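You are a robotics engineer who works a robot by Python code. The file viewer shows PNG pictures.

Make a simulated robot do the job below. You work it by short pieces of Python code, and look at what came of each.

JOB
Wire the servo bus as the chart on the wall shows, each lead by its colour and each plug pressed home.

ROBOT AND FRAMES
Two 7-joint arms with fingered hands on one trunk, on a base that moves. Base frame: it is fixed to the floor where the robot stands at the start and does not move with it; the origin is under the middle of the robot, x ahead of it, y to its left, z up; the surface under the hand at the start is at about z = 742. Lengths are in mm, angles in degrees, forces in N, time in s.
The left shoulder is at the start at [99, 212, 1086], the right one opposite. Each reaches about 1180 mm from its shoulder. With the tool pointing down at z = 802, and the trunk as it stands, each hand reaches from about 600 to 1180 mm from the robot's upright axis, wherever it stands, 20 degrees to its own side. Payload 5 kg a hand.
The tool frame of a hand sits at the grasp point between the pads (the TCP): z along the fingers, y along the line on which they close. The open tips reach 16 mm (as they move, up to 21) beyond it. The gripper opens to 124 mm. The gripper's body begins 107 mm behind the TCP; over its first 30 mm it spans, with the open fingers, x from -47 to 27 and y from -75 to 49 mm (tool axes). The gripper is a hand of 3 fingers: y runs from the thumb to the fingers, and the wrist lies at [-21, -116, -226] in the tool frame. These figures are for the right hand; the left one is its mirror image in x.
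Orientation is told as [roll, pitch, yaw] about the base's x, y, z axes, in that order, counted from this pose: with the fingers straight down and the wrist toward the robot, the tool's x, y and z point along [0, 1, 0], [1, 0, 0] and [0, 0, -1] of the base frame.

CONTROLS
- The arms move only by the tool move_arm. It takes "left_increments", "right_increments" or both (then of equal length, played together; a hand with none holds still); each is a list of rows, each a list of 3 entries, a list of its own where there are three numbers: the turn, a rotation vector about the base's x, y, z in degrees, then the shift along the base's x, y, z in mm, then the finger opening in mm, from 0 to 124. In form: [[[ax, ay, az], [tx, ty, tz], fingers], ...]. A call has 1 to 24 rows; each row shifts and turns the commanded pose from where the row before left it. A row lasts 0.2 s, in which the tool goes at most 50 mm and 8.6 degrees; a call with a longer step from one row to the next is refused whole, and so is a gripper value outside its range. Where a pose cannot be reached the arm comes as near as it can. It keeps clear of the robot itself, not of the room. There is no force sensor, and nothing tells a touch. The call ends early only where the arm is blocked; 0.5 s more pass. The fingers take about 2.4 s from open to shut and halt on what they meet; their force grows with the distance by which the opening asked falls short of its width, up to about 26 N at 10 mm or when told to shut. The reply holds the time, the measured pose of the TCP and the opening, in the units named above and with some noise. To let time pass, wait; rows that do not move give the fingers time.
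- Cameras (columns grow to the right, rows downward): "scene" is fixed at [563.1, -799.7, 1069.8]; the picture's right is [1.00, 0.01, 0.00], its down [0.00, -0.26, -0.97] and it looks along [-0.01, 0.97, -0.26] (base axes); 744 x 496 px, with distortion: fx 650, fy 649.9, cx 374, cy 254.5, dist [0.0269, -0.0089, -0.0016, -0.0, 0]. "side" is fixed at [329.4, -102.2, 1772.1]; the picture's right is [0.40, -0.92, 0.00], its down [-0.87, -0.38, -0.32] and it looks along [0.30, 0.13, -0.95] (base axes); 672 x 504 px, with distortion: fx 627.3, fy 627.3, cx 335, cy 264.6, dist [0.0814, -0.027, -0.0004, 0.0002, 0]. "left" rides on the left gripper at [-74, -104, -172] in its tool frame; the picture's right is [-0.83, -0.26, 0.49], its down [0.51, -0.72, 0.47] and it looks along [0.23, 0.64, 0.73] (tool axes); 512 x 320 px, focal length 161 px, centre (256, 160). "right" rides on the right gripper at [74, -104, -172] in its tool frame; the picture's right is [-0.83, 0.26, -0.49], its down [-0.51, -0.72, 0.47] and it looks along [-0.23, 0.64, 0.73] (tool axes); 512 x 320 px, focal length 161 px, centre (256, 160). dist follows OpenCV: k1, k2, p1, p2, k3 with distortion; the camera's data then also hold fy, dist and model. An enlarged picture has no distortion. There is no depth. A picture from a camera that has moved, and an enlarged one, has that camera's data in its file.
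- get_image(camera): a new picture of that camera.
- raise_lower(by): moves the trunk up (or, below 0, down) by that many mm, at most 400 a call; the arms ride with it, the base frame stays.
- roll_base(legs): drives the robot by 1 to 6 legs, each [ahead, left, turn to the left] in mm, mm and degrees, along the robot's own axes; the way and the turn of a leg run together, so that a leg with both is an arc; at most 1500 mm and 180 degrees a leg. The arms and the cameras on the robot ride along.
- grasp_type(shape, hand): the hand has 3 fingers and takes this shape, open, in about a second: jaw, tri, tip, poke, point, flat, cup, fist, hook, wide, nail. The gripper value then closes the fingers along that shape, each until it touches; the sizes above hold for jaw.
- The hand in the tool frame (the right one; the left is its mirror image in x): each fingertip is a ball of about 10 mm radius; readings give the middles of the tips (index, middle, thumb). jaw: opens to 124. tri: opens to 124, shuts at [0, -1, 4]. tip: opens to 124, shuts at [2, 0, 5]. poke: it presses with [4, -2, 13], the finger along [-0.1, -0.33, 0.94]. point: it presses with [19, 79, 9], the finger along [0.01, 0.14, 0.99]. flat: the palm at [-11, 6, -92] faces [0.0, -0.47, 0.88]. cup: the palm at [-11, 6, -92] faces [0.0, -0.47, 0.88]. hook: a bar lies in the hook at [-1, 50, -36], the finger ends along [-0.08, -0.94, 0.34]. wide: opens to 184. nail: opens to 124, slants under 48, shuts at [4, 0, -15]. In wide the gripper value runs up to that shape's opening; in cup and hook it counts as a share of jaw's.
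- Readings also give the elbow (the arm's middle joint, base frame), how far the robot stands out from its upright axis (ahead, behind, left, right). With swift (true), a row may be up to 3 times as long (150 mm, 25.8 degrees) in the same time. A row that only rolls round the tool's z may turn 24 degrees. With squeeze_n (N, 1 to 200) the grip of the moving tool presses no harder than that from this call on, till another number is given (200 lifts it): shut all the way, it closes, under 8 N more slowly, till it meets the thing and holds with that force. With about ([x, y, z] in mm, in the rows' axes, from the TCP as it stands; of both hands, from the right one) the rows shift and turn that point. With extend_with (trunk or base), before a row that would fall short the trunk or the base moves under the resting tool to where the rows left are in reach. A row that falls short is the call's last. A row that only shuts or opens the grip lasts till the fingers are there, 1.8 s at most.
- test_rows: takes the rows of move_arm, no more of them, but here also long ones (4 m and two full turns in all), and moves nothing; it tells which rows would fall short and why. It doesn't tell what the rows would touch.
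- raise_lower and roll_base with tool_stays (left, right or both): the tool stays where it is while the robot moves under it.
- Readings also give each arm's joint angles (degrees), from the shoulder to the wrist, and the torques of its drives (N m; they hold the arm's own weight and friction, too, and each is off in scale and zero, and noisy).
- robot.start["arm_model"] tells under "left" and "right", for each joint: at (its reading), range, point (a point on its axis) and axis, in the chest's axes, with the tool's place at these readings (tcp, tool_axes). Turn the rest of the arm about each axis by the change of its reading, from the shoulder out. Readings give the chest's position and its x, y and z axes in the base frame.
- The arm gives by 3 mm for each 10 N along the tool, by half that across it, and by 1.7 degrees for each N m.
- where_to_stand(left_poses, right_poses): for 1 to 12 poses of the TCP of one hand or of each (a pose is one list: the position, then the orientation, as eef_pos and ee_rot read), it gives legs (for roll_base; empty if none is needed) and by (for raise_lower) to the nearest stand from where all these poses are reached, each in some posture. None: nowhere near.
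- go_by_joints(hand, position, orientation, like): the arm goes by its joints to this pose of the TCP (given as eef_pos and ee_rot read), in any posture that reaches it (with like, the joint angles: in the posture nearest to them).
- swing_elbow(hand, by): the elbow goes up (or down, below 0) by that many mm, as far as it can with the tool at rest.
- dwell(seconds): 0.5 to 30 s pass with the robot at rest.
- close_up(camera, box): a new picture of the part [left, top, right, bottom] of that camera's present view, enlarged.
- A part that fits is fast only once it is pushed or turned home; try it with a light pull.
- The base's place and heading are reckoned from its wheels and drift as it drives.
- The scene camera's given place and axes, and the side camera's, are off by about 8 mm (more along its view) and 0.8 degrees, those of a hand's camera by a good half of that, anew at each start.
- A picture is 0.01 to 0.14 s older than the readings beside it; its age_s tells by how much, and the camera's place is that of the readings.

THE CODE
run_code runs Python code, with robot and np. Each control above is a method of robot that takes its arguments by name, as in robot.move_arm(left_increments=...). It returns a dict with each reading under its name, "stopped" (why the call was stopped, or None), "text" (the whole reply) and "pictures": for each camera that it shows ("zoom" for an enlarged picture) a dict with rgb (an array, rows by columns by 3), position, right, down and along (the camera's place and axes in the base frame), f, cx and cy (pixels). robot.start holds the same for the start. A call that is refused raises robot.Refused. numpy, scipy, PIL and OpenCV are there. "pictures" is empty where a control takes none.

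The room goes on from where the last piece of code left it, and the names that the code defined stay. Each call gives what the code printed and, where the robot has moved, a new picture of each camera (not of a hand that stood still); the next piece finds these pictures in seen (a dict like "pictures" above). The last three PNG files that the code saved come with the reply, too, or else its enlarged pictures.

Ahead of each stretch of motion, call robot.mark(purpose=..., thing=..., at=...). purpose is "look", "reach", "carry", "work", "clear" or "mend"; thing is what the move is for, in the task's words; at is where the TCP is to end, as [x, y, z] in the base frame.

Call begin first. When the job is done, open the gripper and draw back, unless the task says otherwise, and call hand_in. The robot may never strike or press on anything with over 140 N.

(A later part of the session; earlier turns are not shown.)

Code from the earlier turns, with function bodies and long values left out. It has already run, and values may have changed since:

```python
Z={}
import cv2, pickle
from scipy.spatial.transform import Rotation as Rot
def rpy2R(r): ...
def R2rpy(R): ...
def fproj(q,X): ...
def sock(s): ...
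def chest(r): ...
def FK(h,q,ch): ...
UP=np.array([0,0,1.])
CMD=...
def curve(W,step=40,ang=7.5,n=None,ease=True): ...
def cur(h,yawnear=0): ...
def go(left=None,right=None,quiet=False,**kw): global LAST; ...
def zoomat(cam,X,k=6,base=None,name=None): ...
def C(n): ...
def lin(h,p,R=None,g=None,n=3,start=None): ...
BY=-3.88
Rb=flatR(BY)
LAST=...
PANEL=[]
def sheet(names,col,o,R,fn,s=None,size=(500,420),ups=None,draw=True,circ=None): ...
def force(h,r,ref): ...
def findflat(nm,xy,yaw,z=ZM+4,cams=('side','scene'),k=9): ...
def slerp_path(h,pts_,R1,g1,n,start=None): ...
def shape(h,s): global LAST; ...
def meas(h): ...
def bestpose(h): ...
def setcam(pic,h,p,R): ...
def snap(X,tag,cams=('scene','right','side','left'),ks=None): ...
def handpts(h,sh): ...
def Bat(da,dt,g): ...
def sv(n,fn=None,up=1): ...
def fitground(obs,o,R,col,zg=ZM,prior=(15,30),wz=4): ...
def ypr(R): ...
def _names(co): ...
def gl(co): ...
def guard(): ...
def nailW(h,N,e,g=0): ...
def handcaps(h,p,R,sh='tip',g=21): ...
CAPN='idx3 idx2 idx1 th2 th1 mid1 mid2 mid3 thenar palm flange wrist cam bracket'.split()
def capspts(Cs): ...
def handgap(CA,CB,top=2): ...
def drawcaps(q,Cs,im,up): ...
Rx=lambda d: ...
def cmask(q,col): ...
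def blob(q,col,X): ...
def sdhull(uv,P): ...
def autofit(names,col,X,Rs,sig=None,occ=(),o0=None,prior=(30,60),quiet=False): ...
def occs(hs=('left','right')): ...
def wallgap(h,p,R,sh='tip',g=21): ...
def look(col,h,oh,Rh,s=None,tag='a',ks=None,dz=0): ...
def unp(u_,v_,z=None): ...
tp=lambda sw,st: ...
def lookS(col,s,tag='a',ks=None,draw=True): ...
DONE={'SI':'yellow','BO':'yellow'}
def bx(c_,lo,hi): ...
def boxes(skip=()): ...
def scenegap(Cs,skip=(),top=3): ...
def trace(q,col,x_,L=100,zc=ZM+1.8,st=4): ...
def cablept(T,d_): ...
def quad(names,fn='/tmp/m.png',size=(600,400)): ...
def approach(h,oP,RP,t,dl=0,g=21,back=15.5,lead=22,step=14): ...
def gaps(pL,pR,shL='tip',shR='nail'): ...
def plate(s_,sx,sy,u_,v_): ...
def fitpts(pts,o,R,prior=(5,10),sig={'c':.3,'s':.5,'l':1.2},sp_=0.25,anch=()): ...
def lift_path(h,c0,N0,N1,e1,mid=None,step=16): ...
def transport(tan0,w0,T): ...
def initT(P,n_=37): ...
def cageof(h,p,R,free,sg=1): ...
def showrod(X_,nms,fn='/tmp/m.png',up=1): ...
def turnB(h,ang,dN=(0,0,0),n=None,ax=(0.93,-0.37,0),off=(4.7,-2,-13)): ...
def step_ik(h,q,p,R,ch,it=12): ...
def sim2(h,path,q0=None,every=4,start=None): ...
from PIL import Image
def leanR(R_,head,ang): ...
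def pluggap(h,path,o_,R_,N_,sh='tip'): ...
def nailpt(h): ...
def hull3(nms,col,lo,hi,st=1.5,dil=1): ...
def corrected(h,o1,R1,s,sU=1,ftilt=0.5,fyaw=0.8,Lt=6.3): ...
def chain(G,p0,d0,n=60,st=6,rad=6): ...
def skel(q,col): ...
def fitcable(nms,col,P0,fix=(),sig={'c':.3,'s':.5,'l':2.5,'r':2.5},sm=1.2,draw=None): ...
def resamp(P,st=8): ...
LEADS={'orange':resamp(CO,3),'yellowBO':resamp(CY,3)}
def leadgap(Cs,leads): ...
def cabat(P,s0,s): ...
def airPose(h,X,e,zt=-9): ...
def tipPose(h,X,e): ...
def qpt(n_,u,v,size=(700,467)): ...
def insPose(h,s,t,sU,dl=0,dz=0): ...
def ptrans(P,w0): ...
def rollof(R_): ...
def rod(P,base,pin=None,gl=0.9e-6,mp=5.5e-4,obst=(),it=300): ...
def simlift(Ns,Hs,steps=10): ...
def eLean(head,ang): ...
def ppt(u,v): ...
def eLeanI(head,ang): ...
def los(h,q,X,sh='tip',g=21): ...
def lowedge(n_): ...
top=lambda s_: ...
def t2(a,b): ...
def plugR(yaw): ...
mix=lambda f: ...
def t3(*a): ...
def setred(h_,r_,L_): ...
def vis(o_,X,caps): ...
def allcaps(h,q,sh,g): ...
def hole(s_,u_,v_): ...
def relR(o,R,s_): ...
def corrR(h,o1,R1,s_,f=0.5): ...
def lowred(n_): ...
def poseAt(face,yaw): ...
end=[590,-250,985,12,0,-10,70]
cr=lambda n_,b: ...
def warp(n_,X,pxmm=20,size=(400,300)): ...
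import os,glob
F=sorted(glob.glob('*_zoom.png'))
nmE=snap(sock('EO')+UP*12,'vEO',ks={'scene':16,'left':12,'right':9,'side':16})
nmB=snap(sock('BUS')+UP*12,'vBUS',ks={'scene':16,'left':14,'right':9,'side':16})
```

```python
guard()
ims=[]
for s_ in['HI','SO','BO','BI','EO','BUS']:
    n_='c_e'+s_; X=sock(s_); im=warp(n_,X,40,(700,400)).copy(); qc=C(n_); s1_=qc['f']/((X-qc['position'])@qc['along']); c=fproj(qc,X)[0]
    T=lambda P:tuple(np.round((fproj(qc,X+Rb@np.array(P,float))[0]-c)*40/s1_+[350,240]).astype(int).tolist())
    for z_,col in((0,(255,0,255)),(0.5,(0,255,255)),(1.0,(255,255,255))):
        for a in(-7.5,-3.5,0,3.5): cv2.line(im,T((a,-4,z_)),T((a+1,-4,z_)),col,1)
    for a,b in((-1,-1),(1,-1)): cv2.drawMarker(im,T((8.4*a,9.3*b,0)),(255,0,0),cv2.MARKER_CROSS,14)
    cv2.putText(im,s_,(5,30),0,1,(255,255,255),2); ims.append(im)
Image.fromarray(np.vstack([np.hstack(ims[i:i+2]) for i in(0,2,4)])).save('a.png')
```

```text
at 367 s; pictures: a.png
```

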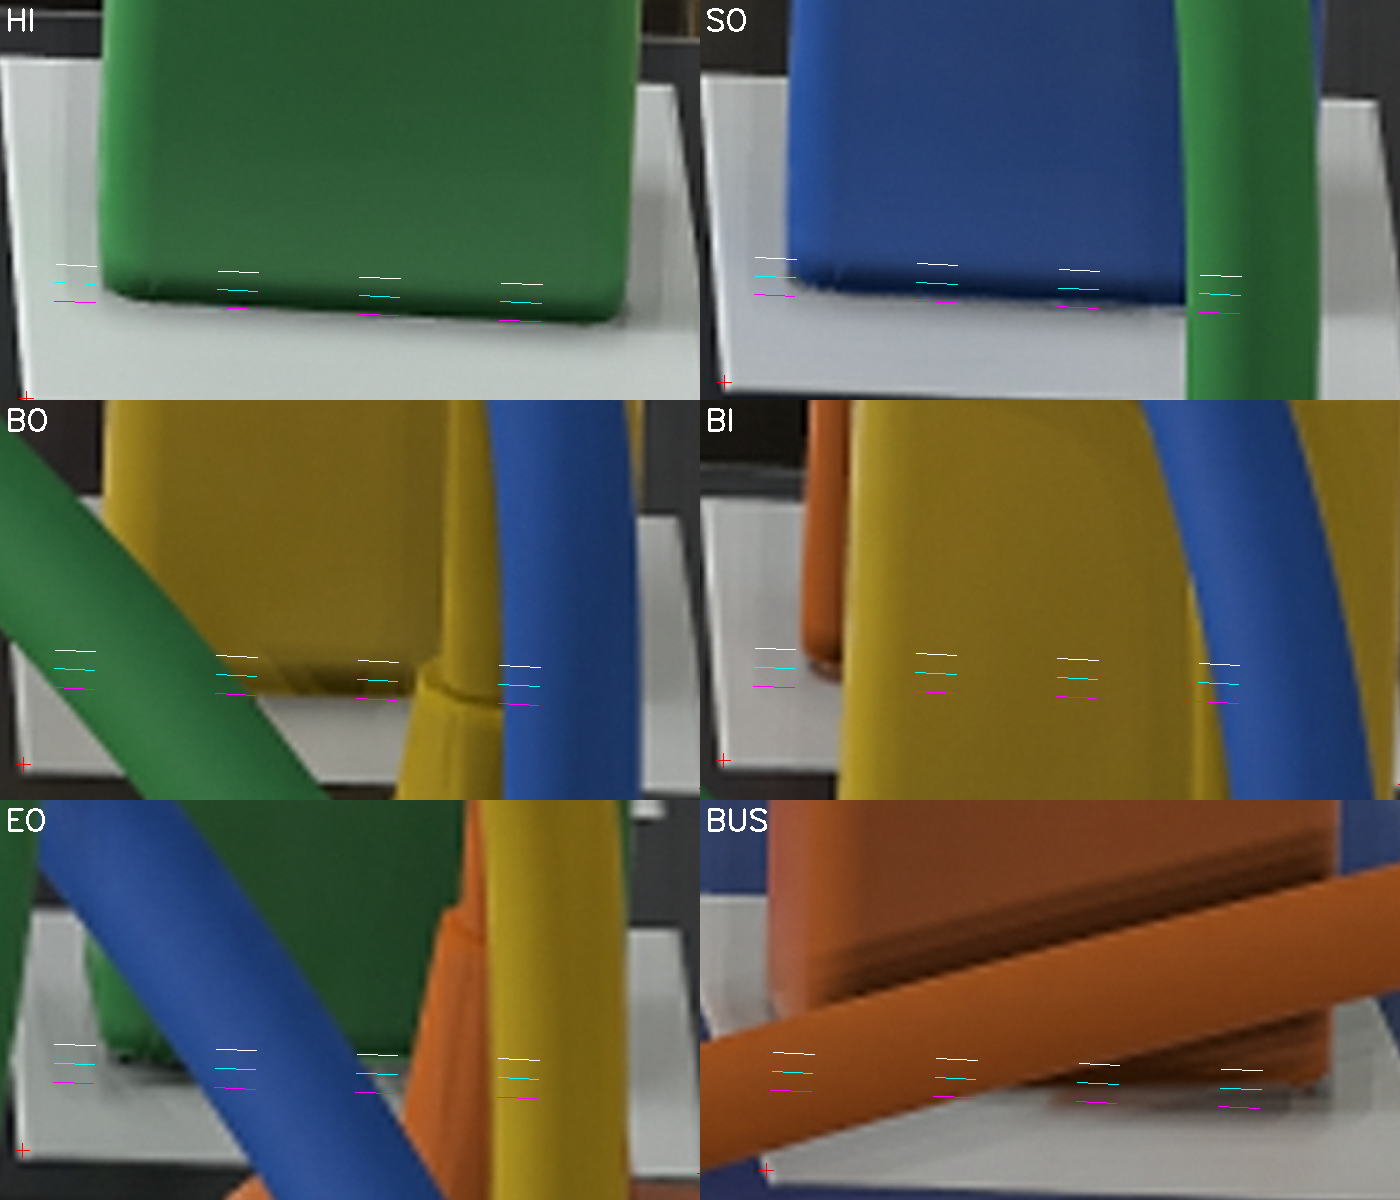

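```python
guard()
names=['HI','SO','SI','BO','BI','EO','EI','BUS']; rows=[[],[]]
for s_ in names:
    X=sock(s_)+UP*24
    for j,(cam,kk) in enumerate((('scene',20),('side',20))):
        n_=cam.replace('scene','c')[0]+'_b'+s_; zoomat(cam,X,kk,name=n_); qc=C(n_); im=warp(n_,X,22,(400,400)).copy(); s1_=qc['f']/((X-qc['position'])@qc['along']); c=fproj(qc,X)[0]
        T=lambda P:np.round(((fproj(qc,sock(s_)+np.array(P,float)@Rb.T)-c)*22/s1_+[200,240])*16).astype(np.int32)
        th=np.linspace(0,2*np.pi,24); cv2.polylines(im,[T(np.c_[1.9*np.cos(th),1.9*np.sin(th),np.full(24,26.6)])],True,(255,0,255),1,cv2.LINE_AA,4)
        cv2.polylines(im,[T([(-5.4,-3.1,20),(5.4,-3.1,20),(5.4,3.1,20),(-5.4,3.1,20)])],True,(255,0,255),1,cv2.LINE_AA,4)
        cv2.putText(im,s_,(5,30),0,1,(255,255,255),2); rows[j].append(im)
Image.fromarray(np.vstack([np.hstack(rows[0][:4]),np.hstack(rows[1][:4])])).save('a.png')
Image.fromarray(np.vstack([np.hstack(rows[0][4:]),np.hstack(rows[1][4:])])).save('b.png')
```

```text
at 367 s; pictures: a.png, b.png
```

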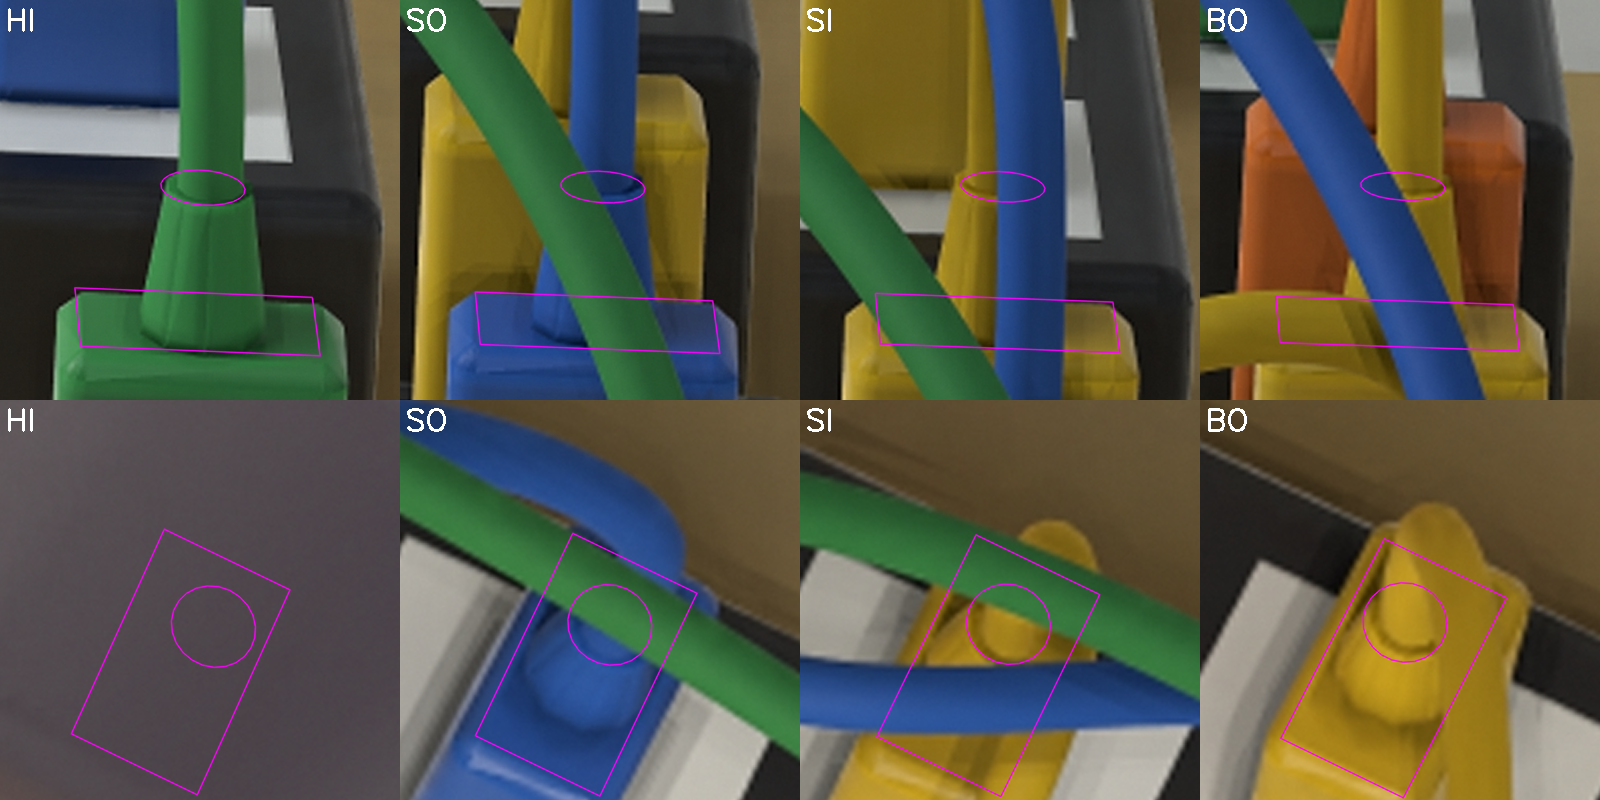

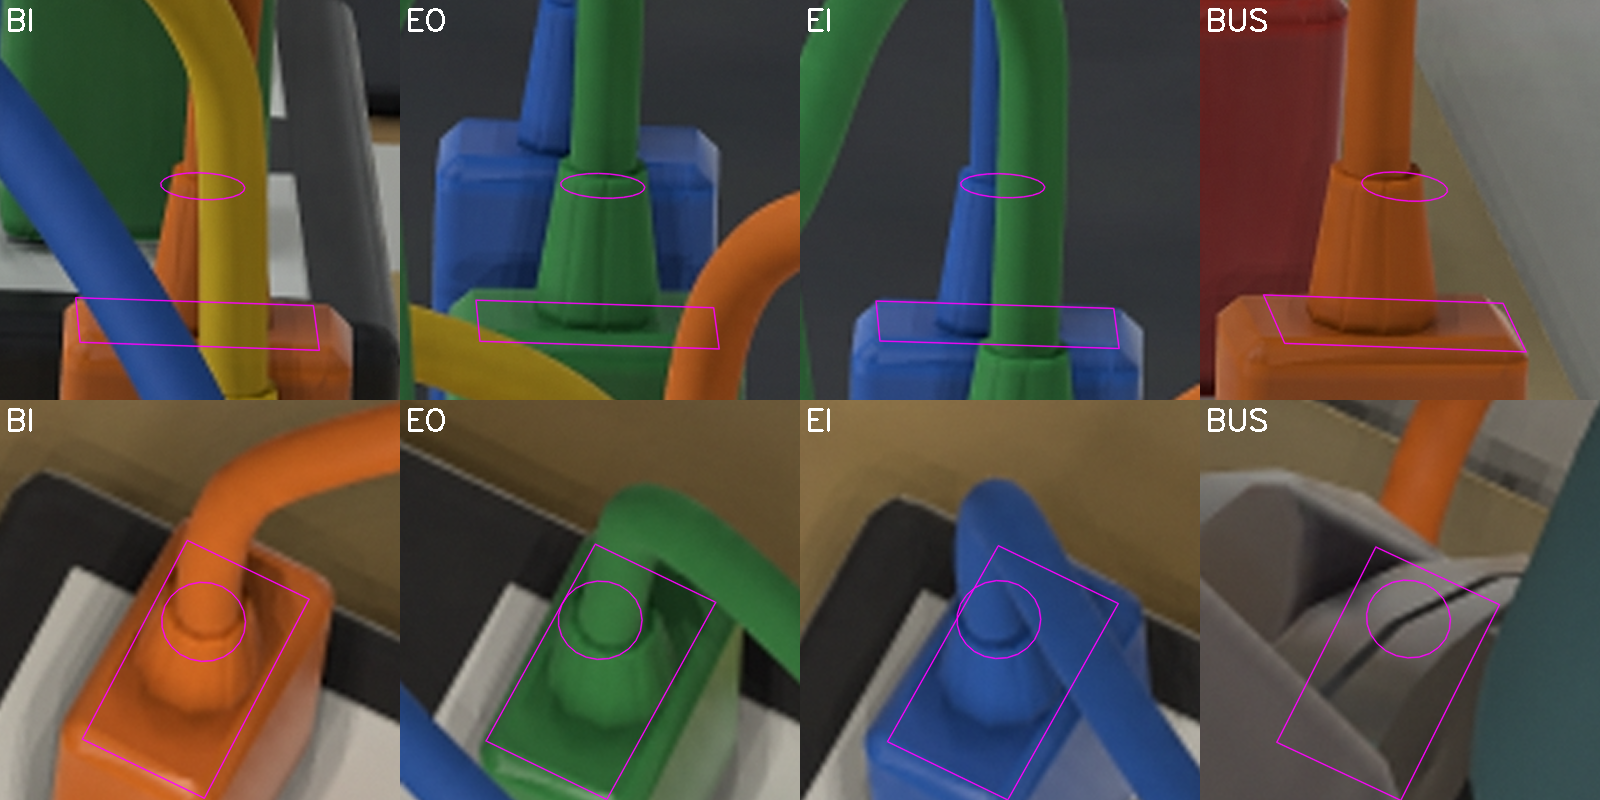

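```python
guard()
dF=np.array([0.1,-0.33,0.94]); dF/=np.linalg.norm(dF); ballF=np.array([-4,-2,13.])-10*dF
def pokePose(s_,side,yaw,lean=16,ly=0,d=12.3,hgt=27.3):
    u=Rb[:,0]*side; dirn=-UP*np.cos(np.radians(lean))-u*np.sin(np.radians(lean))-Rb[:,1]*np.sin(np.radians(ly)); dirn/=np.linalg.norm(dirn)
    R0_=rpy2R([0,0,yaw]); a=R0_@dF; ax=np.cross(a,dirn); R_=Rot.from_rotvec(ax/np.linalg.norm(ax)*np.arccos(a@dirn)).as_matrix()@R0_
    c=sock(s_)+u*d+UP*hgt; return c-R_@ballF,R_,dirn
LEADS['red']=resamp(np.array([(760,79,805),(764,80,835),(790,65,880),(815,25,915),(800,-15,890),(778,-42,858),(758,-33,825),(752,-31,805)],float),4)
LEADS['oloop']=resamp(np.array([(749,-80,780),(749,-80,807),(750,-80,824),(760,-82,832),(775,-86,820),(777,-90,800),(760,-93,790),(735,-92,783),(715,-100,765),(718,-85,785),(700,-62,812)],float),3)
q=None
for s_,side,yaw,ly in(('EI',1,-45,0),('EO',1,-45,0),('BI',1,-45,0),('BI',1,-60,0),('BUS',-1,-80,0),('BUS',-1,-80,-12)):
    p_,R_,dn=pokePose(s_,side,yaw,ly=ly); print(s_,p_.round(0),R2rpy(R_).round(0))
    pc=p_+R_@np.array([0,-9,0.]); Cs=[c for c,n_ in zip(handcaps('left',pc,R_,'tip',0),CAPN)]
    P,r1,I=capspts(Cs); keep=~np.isin(I,[0,3]); out=[]
    for n_,L in LEADS.items():
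        d=np.linalg.norm(P[keep][:,None]-L[None],axis=2).min(1)-r1[keep]-1.8; j=d.argmin(); out.append((round(d[j]),n_,CAPN[I[keep][j]]))
    print('  ',sorted(out)[:3],wallgap('left',pc,R_,'tip',0))
    q0=np.array(LAST['left_joint angles']) if q is None else q; q=sim2('left',lin('left',p_,R_,0,n=12,start=(*FK('left',q0,chest(LAST))[:2],0)),q0=q0,every=99)
```

```text
EI [680.  89. 807.] [-16.  -6. -39.]
   [(10, 'blue', 'idx2'), (25, 'green', 'idx2'), (26, 'red', 'mid1')] 93.0
0 [674. 176. 965.] [ 62.  60. -35. 116.  81. -50.  36.] elb [ 239.  616. 1035.] (195, 210) 0.0
11 [680.  89. 807.] [ 65.  47. -49. 108.  67. -52.   9.] elb [301. 541. 968.] (95, 167) 0.0
left worst (table, wall) [ 95 167] miss 0.0 joint step 3
EO [678.  62. 807.] [-16.  -6. -39.]
   [(-7, 'blue', 'th1'), (9, 'green', 'idx2'), (32, 'red', 'mid1')] 93.0
0 [680.  87. 807.] [ 65.  47. -50. 108.  67. -52.   9.] elb [302. 539. 967.] (95, 167) 0.0
11 [678.  62. 807.] [ 65.  44. -50. 109.  64. -53.  12.] elb [312. 525. 958.] (90, 167) 0.0
left worst (table, wall) [ 90 167] miss 0.0 joint step 0
BI [673. -10. 807.] [-16.  -6. -39.]
   [(-14, 'green', 'th1'), (2, 'blue', 'thenar'), (4, 'orange', 'idx2')] 93.0
0 [678.  55. 807.] [ 66.  44. -51. 109.  63. -53.  13.] elb [314. 521. 956.] (89, 167) 0.0
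11 [673. -10. 807.] [ 67.  37. -53. 109.  56. -56.  19.] elb [339. 478. 935.] (77, 167) 0.0
left worst (table, wall) [ 77 167] miss 0.0 joint step 1
BI [674. -11. 807.] [-19.  -9. -53.]
   [(-8, 'green', 'th1'), (1, 'blue', 'thenar'), (4, 'orange', 'idx2')] 88.0
0 [673. -11. 807.] [ 67.  37. -53. 108.  58. -55.  17.] elb [340. 479. 937.] (77, 164) 0.0
11 [674. -11. 807.] [ 69.  37. -53. 102.  76. -54.  -5.] elb [351. 476. 944.] (76, 126) 0.0
left worst (table, wall) [ 76 126] miss 0.0 joint step 2
BUS [741. -76. 809.] [ 11. -22. -88.]
   [(0, 'oloop', 'idx2'), (4, 'red', 'th1'), (15, 'orange', 'idx2')] 53.0
0 [680. -17. 807.] [ 69.  36. -53. 101.  77. -53.  -8.] elb [355. 471. 943.] (75, 122) 0.0
11 [741. -76. 809.] [ 72.  28. -53.  91.  87. -49. -55.] elb [388. 413. 932.] (65, 71) 0.0
left worst (table, wall) [65 71] miss 0.0 joint step 5
BUS [741. -76. 809.] [ 12. -10. -86.]
   [(0, 'oloop', 'idx2'), (8, 'red', 'th1'), (15, 'orange', 'idx2')] 52.0
0 [741. -76. 809.] [ 72.  28. -54.  91.  85. -50. -53.] elb [391. 413. 934.] (68, 72) 0.0
11 [741. -76. 809.] [ 77.  28. -59.  94.  74. -54. -41.] elb [415. 407. 958.] (91, 76) 0.0
left worst (table, wall) [68 72] miss 0.0 joint step 1
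at 367 s; pictures: none, as the robot has not moved
```

```python
guard()
robot.mark(purpose='reach',thing='blue lead plug in ELBOW IN: press home',at=[680,89,807])
shape('left','poke'); print({k_:v for k_,v in LAST.items() if k_.startswith('left_')},CMD['left'][2])
pl,Rl,_=CMD['left']; nm=snap(pl+Rl@np.array([0,0,-40.]),'k1',ks={'scene':4,'left':1.6,'right':1.5,'side':4}); quad(nm,'b.png',size=(700,467))
```

```text
{'left_eef_pos': [674.0, 185.0, 980.8], 'left_ee_rot': [-40.5, -2.7, -11.7], 'left_gripper_width': 0.0, 'left_shape': 'poke', 'left_fingertips': [[-2.8, 9.8, 5.8], [13.6, -3.8, -50.6], [-12.8, 0.2, -45.7]], 'left_joint angles': [61.3, 61.6, -33.4, 116.5, 82.1, -49.5, 38.6], 'left_joint torques': [25.41, 17.67, 19.1, 2.19, 0.42, 1.07, -0.7], 'left_elbow': [233.7, 623.0, 1045.8]} 0.0
at 369 s; pictures: scene, left, side, b.png
```

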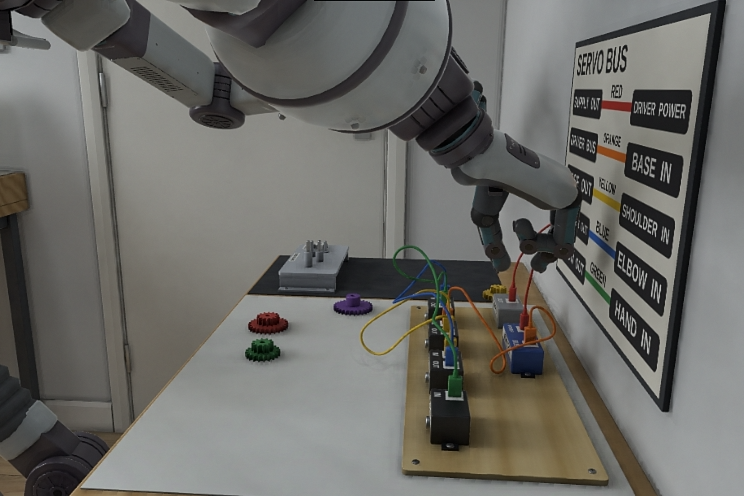

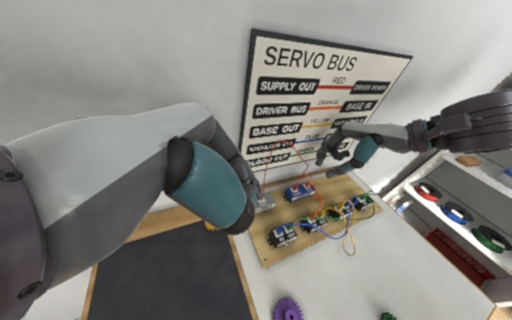

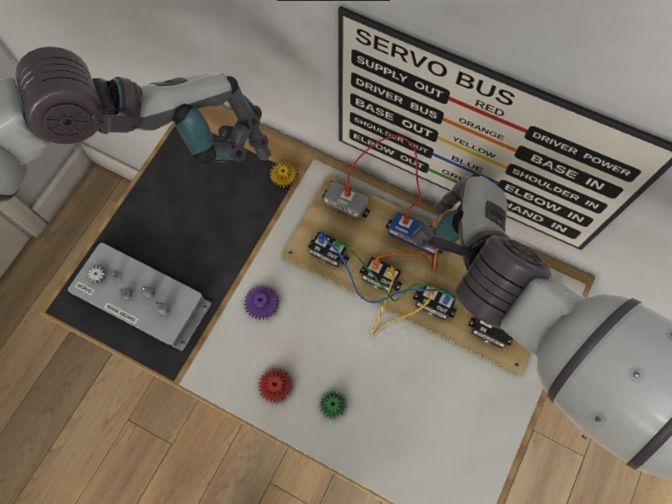

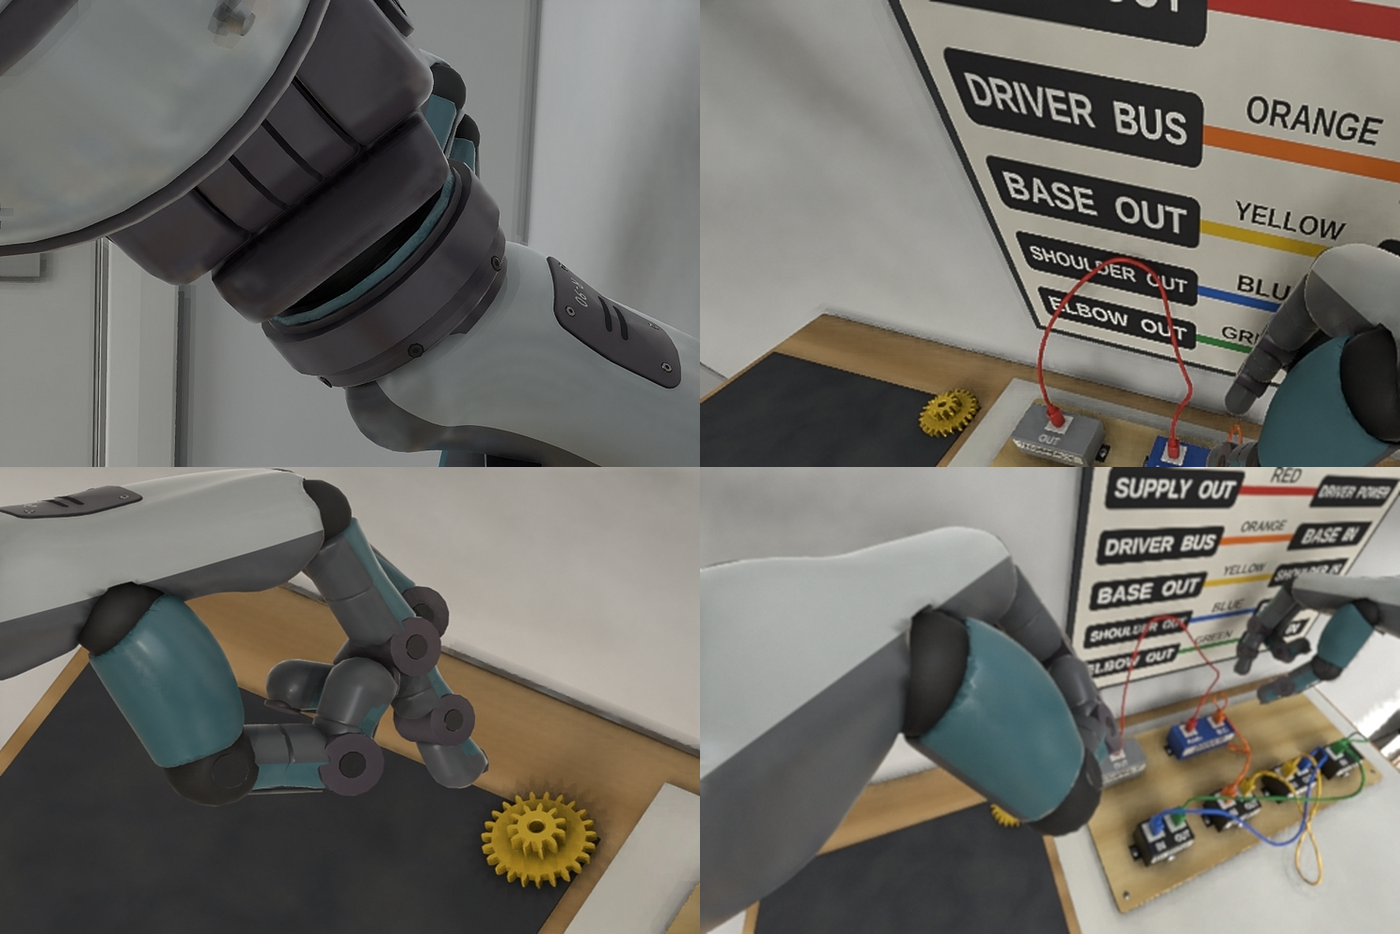

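```python
guard()
pl,Rl=bestpose('left'); q=C('s_k1')
ballF=np.array([-2.8,9.8,5.8])
def onx(u,v,xt):
    o_,d_=qpt('s_k1',u,v); o_=(o_-pl)@Rl; d_=d_@Rl; return (o_+d_*(xt-o_[0])/d_[0]).round(0)
print('ball',onx(455,760,-2.8),'idx dip',onx(452,719,-15),'idx pip',onx(416,645,-19),'th ip',onx(352,764,-27),'th mcp',onx(222,772,-24),'th tip',onx(358,688,-12.8),'mid tip',onx(295,685,13.6),'mid pip',onx(423,610,4))
ref_caps=handcaps('left',np.zeros(3),np.eye(3),'tip',0)
for n_,c_ in zip(CAPN,ref_caps): print(n_,[np.round(v).tolist() for v in c_])
```

```text
ball [-3. 12.  5.] idx dip [-15.  18. -12.] idx pip [-19.  27. -43.] th ip [-27. -22. -34.] th mcp [-24. -53. -65.] th tip [-13.   3. -45.] mid tip [ 14.  -3. -51.] mid pip [  4.  46. -39.]
idx3 [[-2.0, 8.0, 5.0], [-3.0, 18.0, -14.0], 10]
idx2 [[-3.0, 18.0, -14.0], [-5.0, 41.0, -36.0], 13]
idx1 [[-5.0, 41.0, -36.0], [-8.0, 42.0, -85.0], 14]
th2 [[0.0, -10.0, 3.0], [0.0, -24.0, -22.0], 11]
th1 [[0.0, -24.0, -22.0], [-2.0, -37.0, -62.0], 14.0]
mid1 [[17.0, 42.0, -88.0], [16.0, 48.0, -36.0], 14]
mid2 [[16.0, 48.0, -36.0], [14.0, 15.0, -38.0], 13]
mid3 [[14.0, 15.0, -38.0], [13.0, -5.0, -57.0], 10]
thenar [[-2.0, -42.0, -62.0], [-5.0, -42.0, -100.0], 22]
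palm [[6.0, 28.0, -100.0], [15.0, -55.0, -145.0], 27]
flange [[21.0, -78.0, -170.0], [21.0, -90.0, -188.0], 42]
wrist [[21.0, -116.0, -226.0], [21.0, -116.0, -227.0], 62]
cam [[-78.0, -114.0, -183.0], [-78.0, -114.0, -184.0], 17]
bracket [[-10.0, -92.0, -185.0], [-70.0, -110.0, -182.0], 8]
at 369 s; pictures: none, as the robot has not moved
```

```python
guard()
ballF=np.array([-2.8,10.3,5.5])
PK=[((-2.8,10.3,5.5),(-3,18,-12),10),((-3,18,-12),(-6,27,-43),12.5),((-6,27,-43),(-8,42,-85),14),((-13,3,-45),(-15,-22,-34),12),((-15,-22,-34),(-10,-53,-65),14),
    ((17,42,-88),(16,46,-39),14),((16,46,-39),(14,15,-35),13),((14,15,-35),(13.6,-4,-51),10),((-10,-53,-65),(-5,-42,-100),22)]+[tuple(c) for c in ref_caps[9:]]
def pokecaps(p,R): return [(p+R@np.array(a,float),p+R@np.array(b,float),r_) for a,b,r_ in PK]
def pokeAt(s_,side,e,d=12.3,hgt=27.5):
    R_=rpy2R(e); return sock(s_)+Rb[:,0]*side*d+UP*hgt-R_@ballF,R_
def pgap(p,R):
    P,r1,I=capspts(pokecaps(p,R)); keep=I>0; out=[]
    for n_,L in LEADS.items():
        d=np.linalg.norm(P[keep][:,None]-L[None],axis=2).min(1)-r1[keep]-1.8; j=d.argmin(); out.append((round(d[j]),n_,CAPN[I[keep][j]]))
    return sorted(out)[:2]
fd=np.array([0.02,-0.4,0.92])
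for s_,side in(('EI',1),('EO',1),('BI',1),('BUS',-1)):
    res=[]; push=-UP*np.cos(.28)-Rb[:,0]*side*np.sin(.28)
    for yaw in(range(-70,1,10) if side>0 else range(-90,-49,10)):
        for ro in range(-30,31,10):
            for pi_ in range(-30,31,10):
                p_,R_=pokeAt(s_,side,[ro,pi_,yaw]); ang=np.degrees(np.arccos((R_@fd)@push))
                if ang<24: g_=pgap(p_,R_); res.append((g_[0][0],g_[1][0],round(ang),[ro,pi_,yaw],g_))
    res.sort(key=lambda z_:(-z_[0]+z_[2]*.15)); print(s_); [print('  ',z_[2:]) for z_ in res[:7]]
```

```text
code369:19: RuntimeWarning: invalid value encountered in arccos
  p_,R_=pokeAt(s_,side,[ro,pi_,yaw]); ang=np.degrees(np.arccos((R_@fd)@push))
EI
   (20, [-30, 0, -60], [(12, 'blue', 'idx2'), (16, 'red', 'mid1')])
   (20, [-30, 0, -50], [(12, 'blue', 'idx2'), (17, 'red', 'mid1')])
   (20, [-30, 0, -40], [(12, 'blue', 'idx2'), (20, 'red', 'mid1')])
   (14, [-30, -10, -70], [(11, 'blue', 'idx2'), (23, 'red', 'mid1')])
   (14, [-30, -10, -60], [(11, 'blue', 'idx2'), (22, 'red', 'mid1')])
   (15, [-30, -10, -50], [(11, 'blue', 'idx2'), (23, 'red', 'mid1')])
   (22, [-20, 10, -40], [(12, 'blue', 'idx2'), (17, 'red', 'mid1')])
EO
   (14, [-30, -30, -70], [(7, 'blue', 'th1'), (9, 'green', 'idx2')])
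   (21, [-30, 0, -70], [(8, 'blue', 'th1'), (11, 'green', 'idx2')])
   (11, [-30, -20, -70], [(6, 'blue', 'th1'), (9, 'green', 'idx2')])
   (14, [-30, -10, -70], [(6, 'blue', 'th1'), (10, 'green', 'idx2')])
   (17, [-20, 0, -70], [(6, 'blue', 'th1'), (8, 'green', 'idx2')])
   (20, [-30, 0, -60], [(6, 'blue', 'th1'), (11, 'green', 'idx2')])
   (7, [-20, -10, -70], [(3, 'blue', 'th1'), (7, 'green', 'idx2')])
BI
   (22, [-20, 10, -30], [(8, 'orange', 'idx2'), (9, 'green', 'th1')])
   (22, [-20, 10, -20], [(8, 'green', 'th1'), (8, 'orange', 'idx2')])
   (24, [-20, 10, -10], [(8, 'green', 'th1'), (8, 'orange', 'idx2')])
   (18, [-10, 10, -10], [(7, 'orange', 'idx2'), (8, 'green', 'th1')])
   (19, [-10, 10, 0], [(7, 'orange', 'idx2'), (9, 'green', 'th1')])
   (22, [-20, 10, -40], [(7, 'orange', 'idx2'), (10, 'green', 'th1')])
   (17, [0, 10, 0], [(6, 'orange', 'idx2'), (10, 'green', 'th1')])
BUS
   (2, [20, -30, -90], [(5, 'oloop', 'idx2'), (11, 'orange', 'idx2')])
   (5, [20, -20, -90], [(5, 'oloop', 'idx2'), (12, 'orange', 'idx2')])
   (8, [20, -20, -80], [(5, 'oloop', 'idx2'), (5, 'orange', 'th1')])
   (20, [30, -10, -90], [(6, 'orange', 'th2'), (8, 'oloop', 'idx2')])
   (14, [30, -20, -90], [(5, 'orange', 'th2'), (8, 'oloop', 'idx2')])
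   (15, [20, -10, -90], [(5, 'oloop', 'idx2'), (12, 'orange', 'idx2')])
   (3, [10, -30, -80], [(3, 'oloop', 'idx2'), (12, 'orange', 'th1')])
at 369 s; pictures: none, as the robot has not moved
```

```python
guard()
eK=[-22,-2,-58]
for s_ in('EI','EO','BI'): print(s_,pgap(*pokeAt(s_,1,eK)))
pH,RK=pokeAt('EI',1,eK,d=13.3,hgt=32.5); c1=cur('left',0); c1[6]=0
pL=curve([c1,[*(pH+[14,22,70]),*(c1[3:6]*.2+np.array(eK)*.8),0],[*(pH+[6,3,18]),*eK,0],[*pH,*eK,0]],step=26)
cR=cur('right',0); pR2=curve([cR,[670,-170,965,17,0,-9,45],end],step=28)
print(len(pL),len(pR2),min(gaps(pL,pR2,'tip','tip')),[pgap(p,R)[0][0] for p,R,g in pL]); sim2('left',pL,every=30)
robot.mark(purpose='reach',thing='blue lead plug in ELBOW IN: press home',at=[float(v) for v in pH])
r=go(left=pL,right=pR2); refL=r['left_joint torques']
nm=snap(sock('EI')+UP*24+[6,0,0],'k2',ks={'scene':14,'left':6,'right':12,'side':14})
sheet(nm,'blue',sock('EI')+UP*16+[6,0,0],plugR(BY),'a.png',size=(700,560),draw=False,ups=[1,2,1,2],circ=('left',))
```

```text
EI [(10, 'blue', 'idx2'), (23, 'green', 'idx2')]
EO [(3, 'blue', 'th1'), (9, 'green', 'idx2')]
BI [(4, 'green', 'th1'), (4, 'orange', 'idx2')]
10 11 239 [166, 148, 128, 105, 80, 59, 42, 31, 18, 12]
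0 [679. 178. 973.] [ 64.  59. -35. 114.  84. -53.  34.] elb [ 250.  612. 1036.] (201, 197) 0.0
9 [677.  95. 814.] [ 70.  42. -48.  96.  89. -67. -16.] elb [340. 509. 968.] (98, 93) 0.0
left worst (table, wall) [98 86] miss 0.0 joint step 8
left t 372.1 [676.2  95.7 814.9] [-22.0, -2.3, -58.1] err [-0.66  0.4   1.  ] [-0.25 -0.16 -0.1 ] w 0.0 [[-4.2, 0.6, 2.9], [12.5, -4.2, -57.0], [-7.7, -4.3, -49.4]]
   q [69.9, 42.1, -48.2, 97.0, 88.9, -66.6, -16.0] elbow [341.0, 513.3, 971.8] tq [34.25, 8.85, 17.8, 5.37, 1.05, 0.39, -0.57]
right t 372.1 [ 586.8 -250.   984.1] [12.0, 0.2, -9.8] err [-3.2  0.  -0.9] [0.03 0.2  0.2 ] w 66.5 [[0.0, 44.1, 5.7], [-12.3, -3.6, -57.7], [-1.2, -45.2, 3.3]]
   q [125.8, 76.0, -103.4, 137.9, 52.4, -65.4, 85.0] elbow [223.8, -667.9, 1240.7] tq [21.29, -3.79, 14.18, 2.14, -0.98, 0.3, 0.08]
at 372 s; pictures: scene, right, left, side, a.png
```

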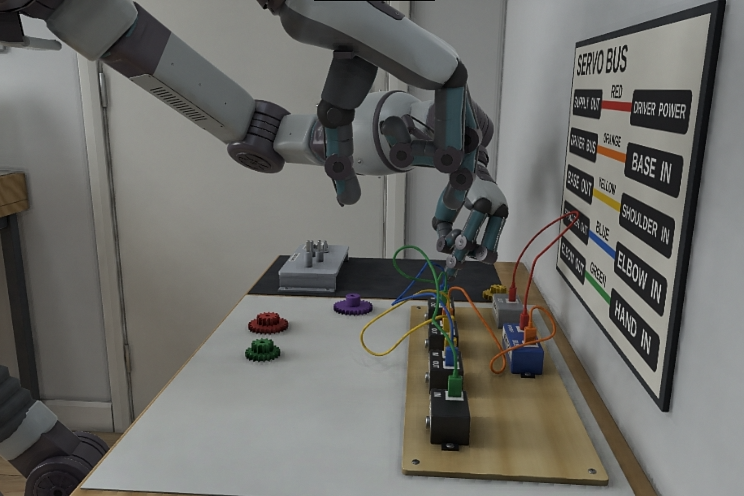

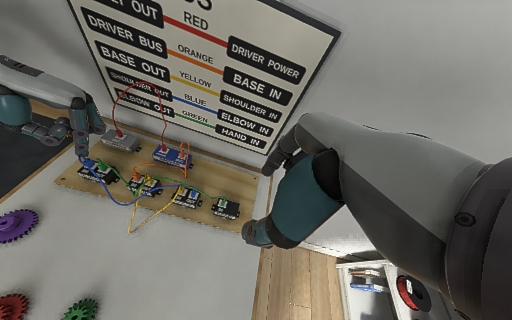

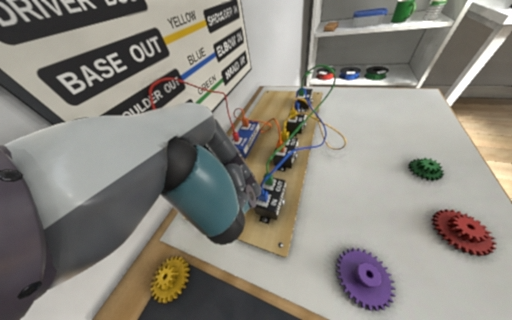

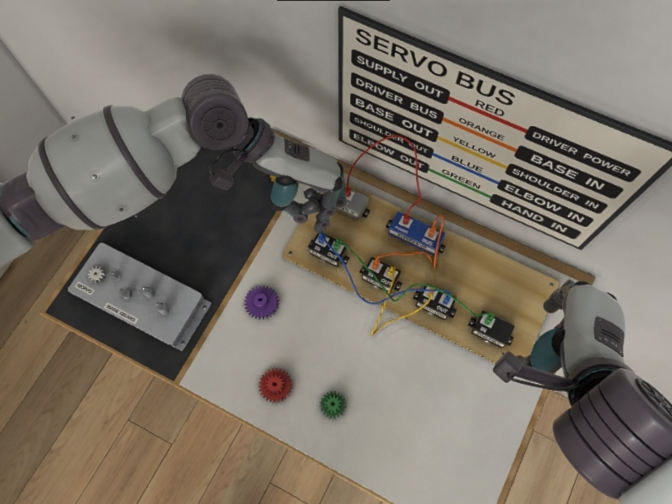

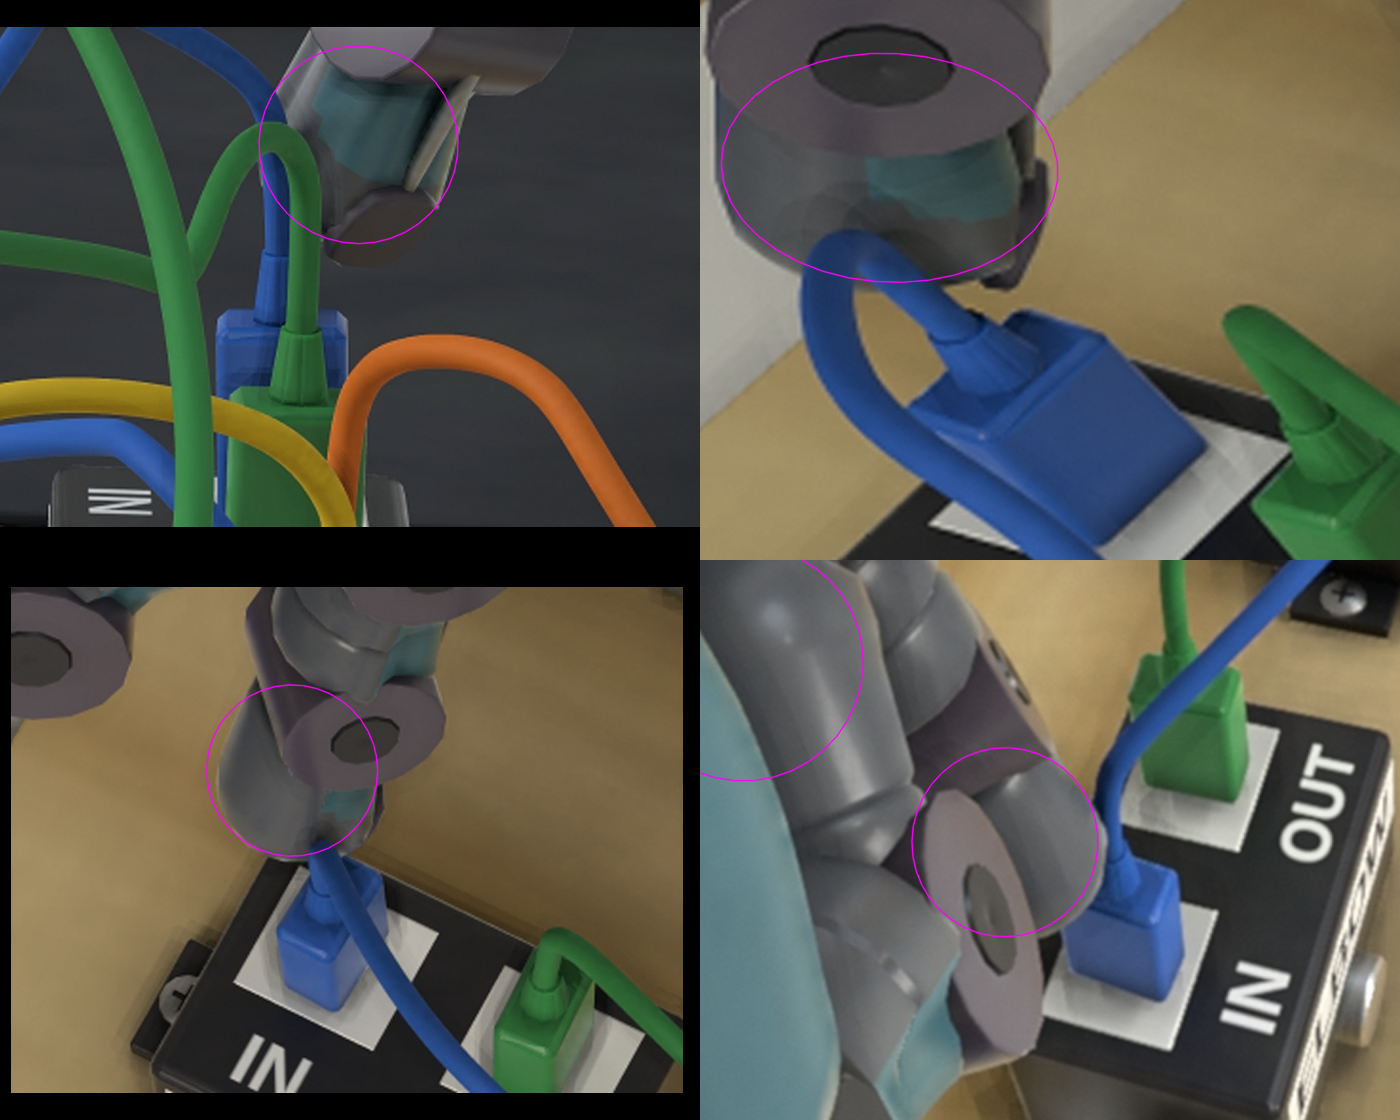

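```python
guard()
ballF=np.array([-4.2,0.6,2.9]); PK[0]=((-4.2,0.6,2.9),(-5,9,-15),10); PK[1]=((-5,9,-15),(-6,23,-42),12.5); PK[2]=((-6,23,-42),(-8,42,-85),14); PK[3]=((-8,-4,-49),(-12,-24,-32),12); PK[4]=((-12,-24,-32),(-10,-53,-65),14)
pl,Rl=bestpose('left'); print('ball rel',((pl+Rl@ballF-sock('EI'))@Rb).round(1))
pH,RK=pokeAt('EI',1,eK,d=12.9,hgt=29.8); pH=pH+[0.7,-0.3,-0.5]
p0=CMD['left'][0]
r=go(left=[(p0+(pH-p0)*[.75,.55,.25],RK,0),(pH,RK,0)]); refL=r['left_joint torques']
def lookK(s_,side,tag):
    global nm
    nm=snap(sock(s_)+UP*24+[6*side,0,0],tag,ks={'scene':14,'left':6,'right':12,'side':14})
    sheet(nm,DONE[s_],sock(s_)+UP*14+[6*side,0,0],plugR(BY),'a.png',size=(700,560),draw=False,ups=[1,2,1,2],circ=('left',))
    pl,Rl=bestpose('left'); print('ball rel',((pl+Rl@np.array(LAST['left_fingertips'][0])-sock(s_))@Rb).round(1))
lookK('EI',1,'k3')
```

```text
ball rel [ 6.1  8.1 35.8]
left t 373.0 [681.3  88.1 810.6] [-22.0, -2.3, -58.1] err [-1.33  1.2   2.5 ] [-0.25 -0.16 -0.1 ] w 0.0 [[-4.1, 0.8, 3.5], [12.5, -4.2, -57.0], [-7.7, -4.3, -49.4]]
   q [70.2, 40.9, -48.6, 95.7, 88.4, -66.5, -16.2] elbow [343.1, 503.3, 967.0] tq [34.21, 8.55, 18.05, 5.4, 0.92, 0.47, -0.57]
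ball rel [13.1  0.3 30.9]
at 373 s; pictures: scene, left, side, a.png
```

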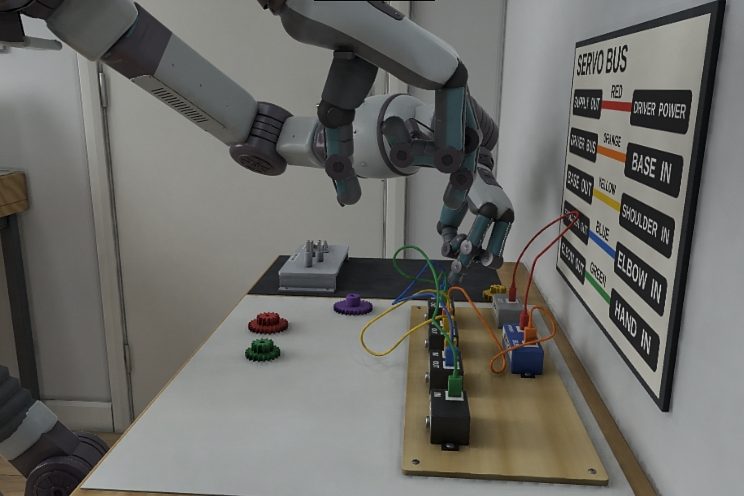

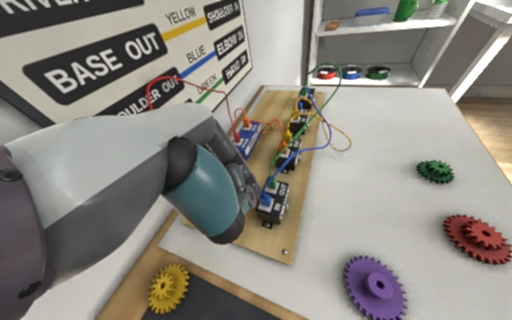

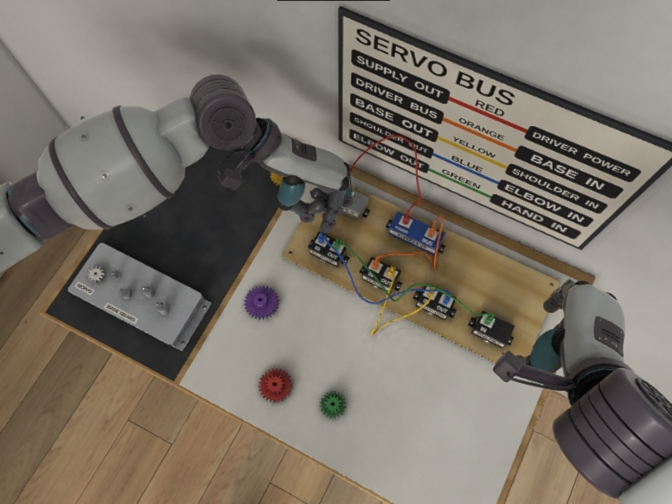

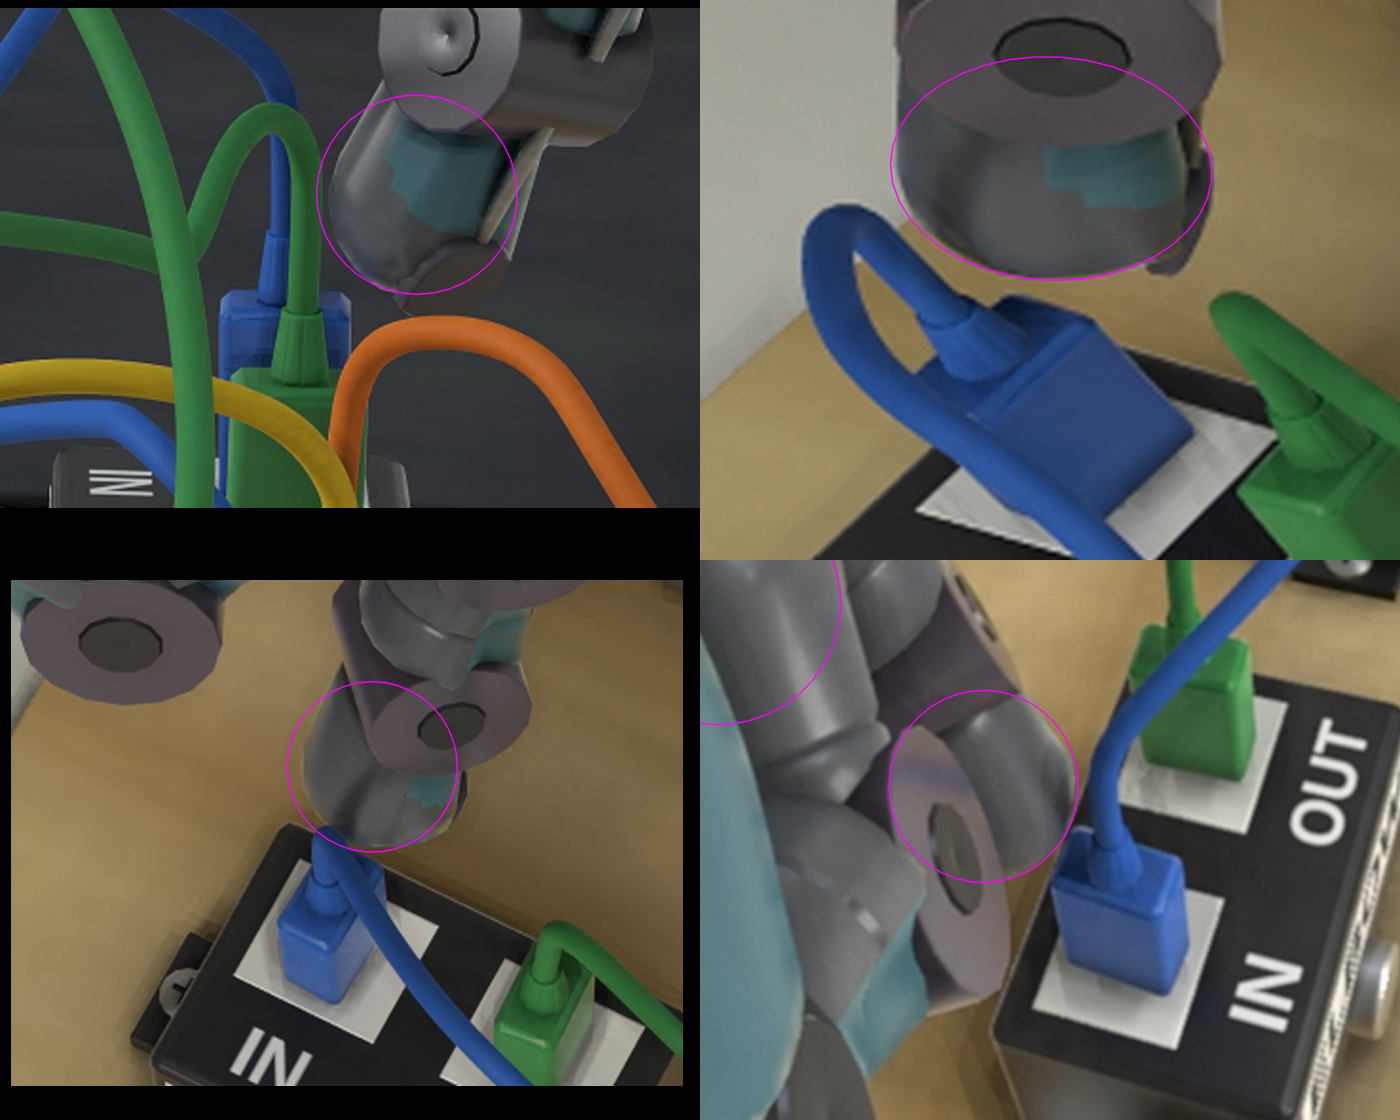

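```python
guard()
pC=pH+Rb@np.array([-2.4,0,-2.0]); dn=Rb@np.array([-0.2,0,-1.])
robot.mark(purpose='work',thing='blue lead plug in ELBOW IN: press home',at=[float(v) for v in pC])
r=go(left=[(pC+UP*1.3,RK,0),(pC+dn*1,RK,0),(pC+dn*3.5,RK,0),(pC+dn*6,RK,0)]); print(force('left',r,refL))
lookK('EI',1,'k4')
```

```text
left t 374.0 [679.3  87.9 804.3] [-21.9, -2.4, -58.2] err [0.26 0.76 4.2 ] [-0.29 -0.3  -0.2 ] w 0.0 [[-4.7, 0.0, 4.6], [12.5, -4.2, -57.0], [-7.7, -4.3, -49.4]]
   q [69.6, 41.0, -48.6, 95.8, 88.2, -66.0, -16.5] elbow [342.5, 505.9, 962.6] tq [28.69, 8.56, 14.19, 4.08, 0.37, -0.68, -0.84]
[2.32 0.48 7.16]
ball rel [ 8.9  0.5 24.1]
at 374 s; pictures: scene, left, side, a.png
```

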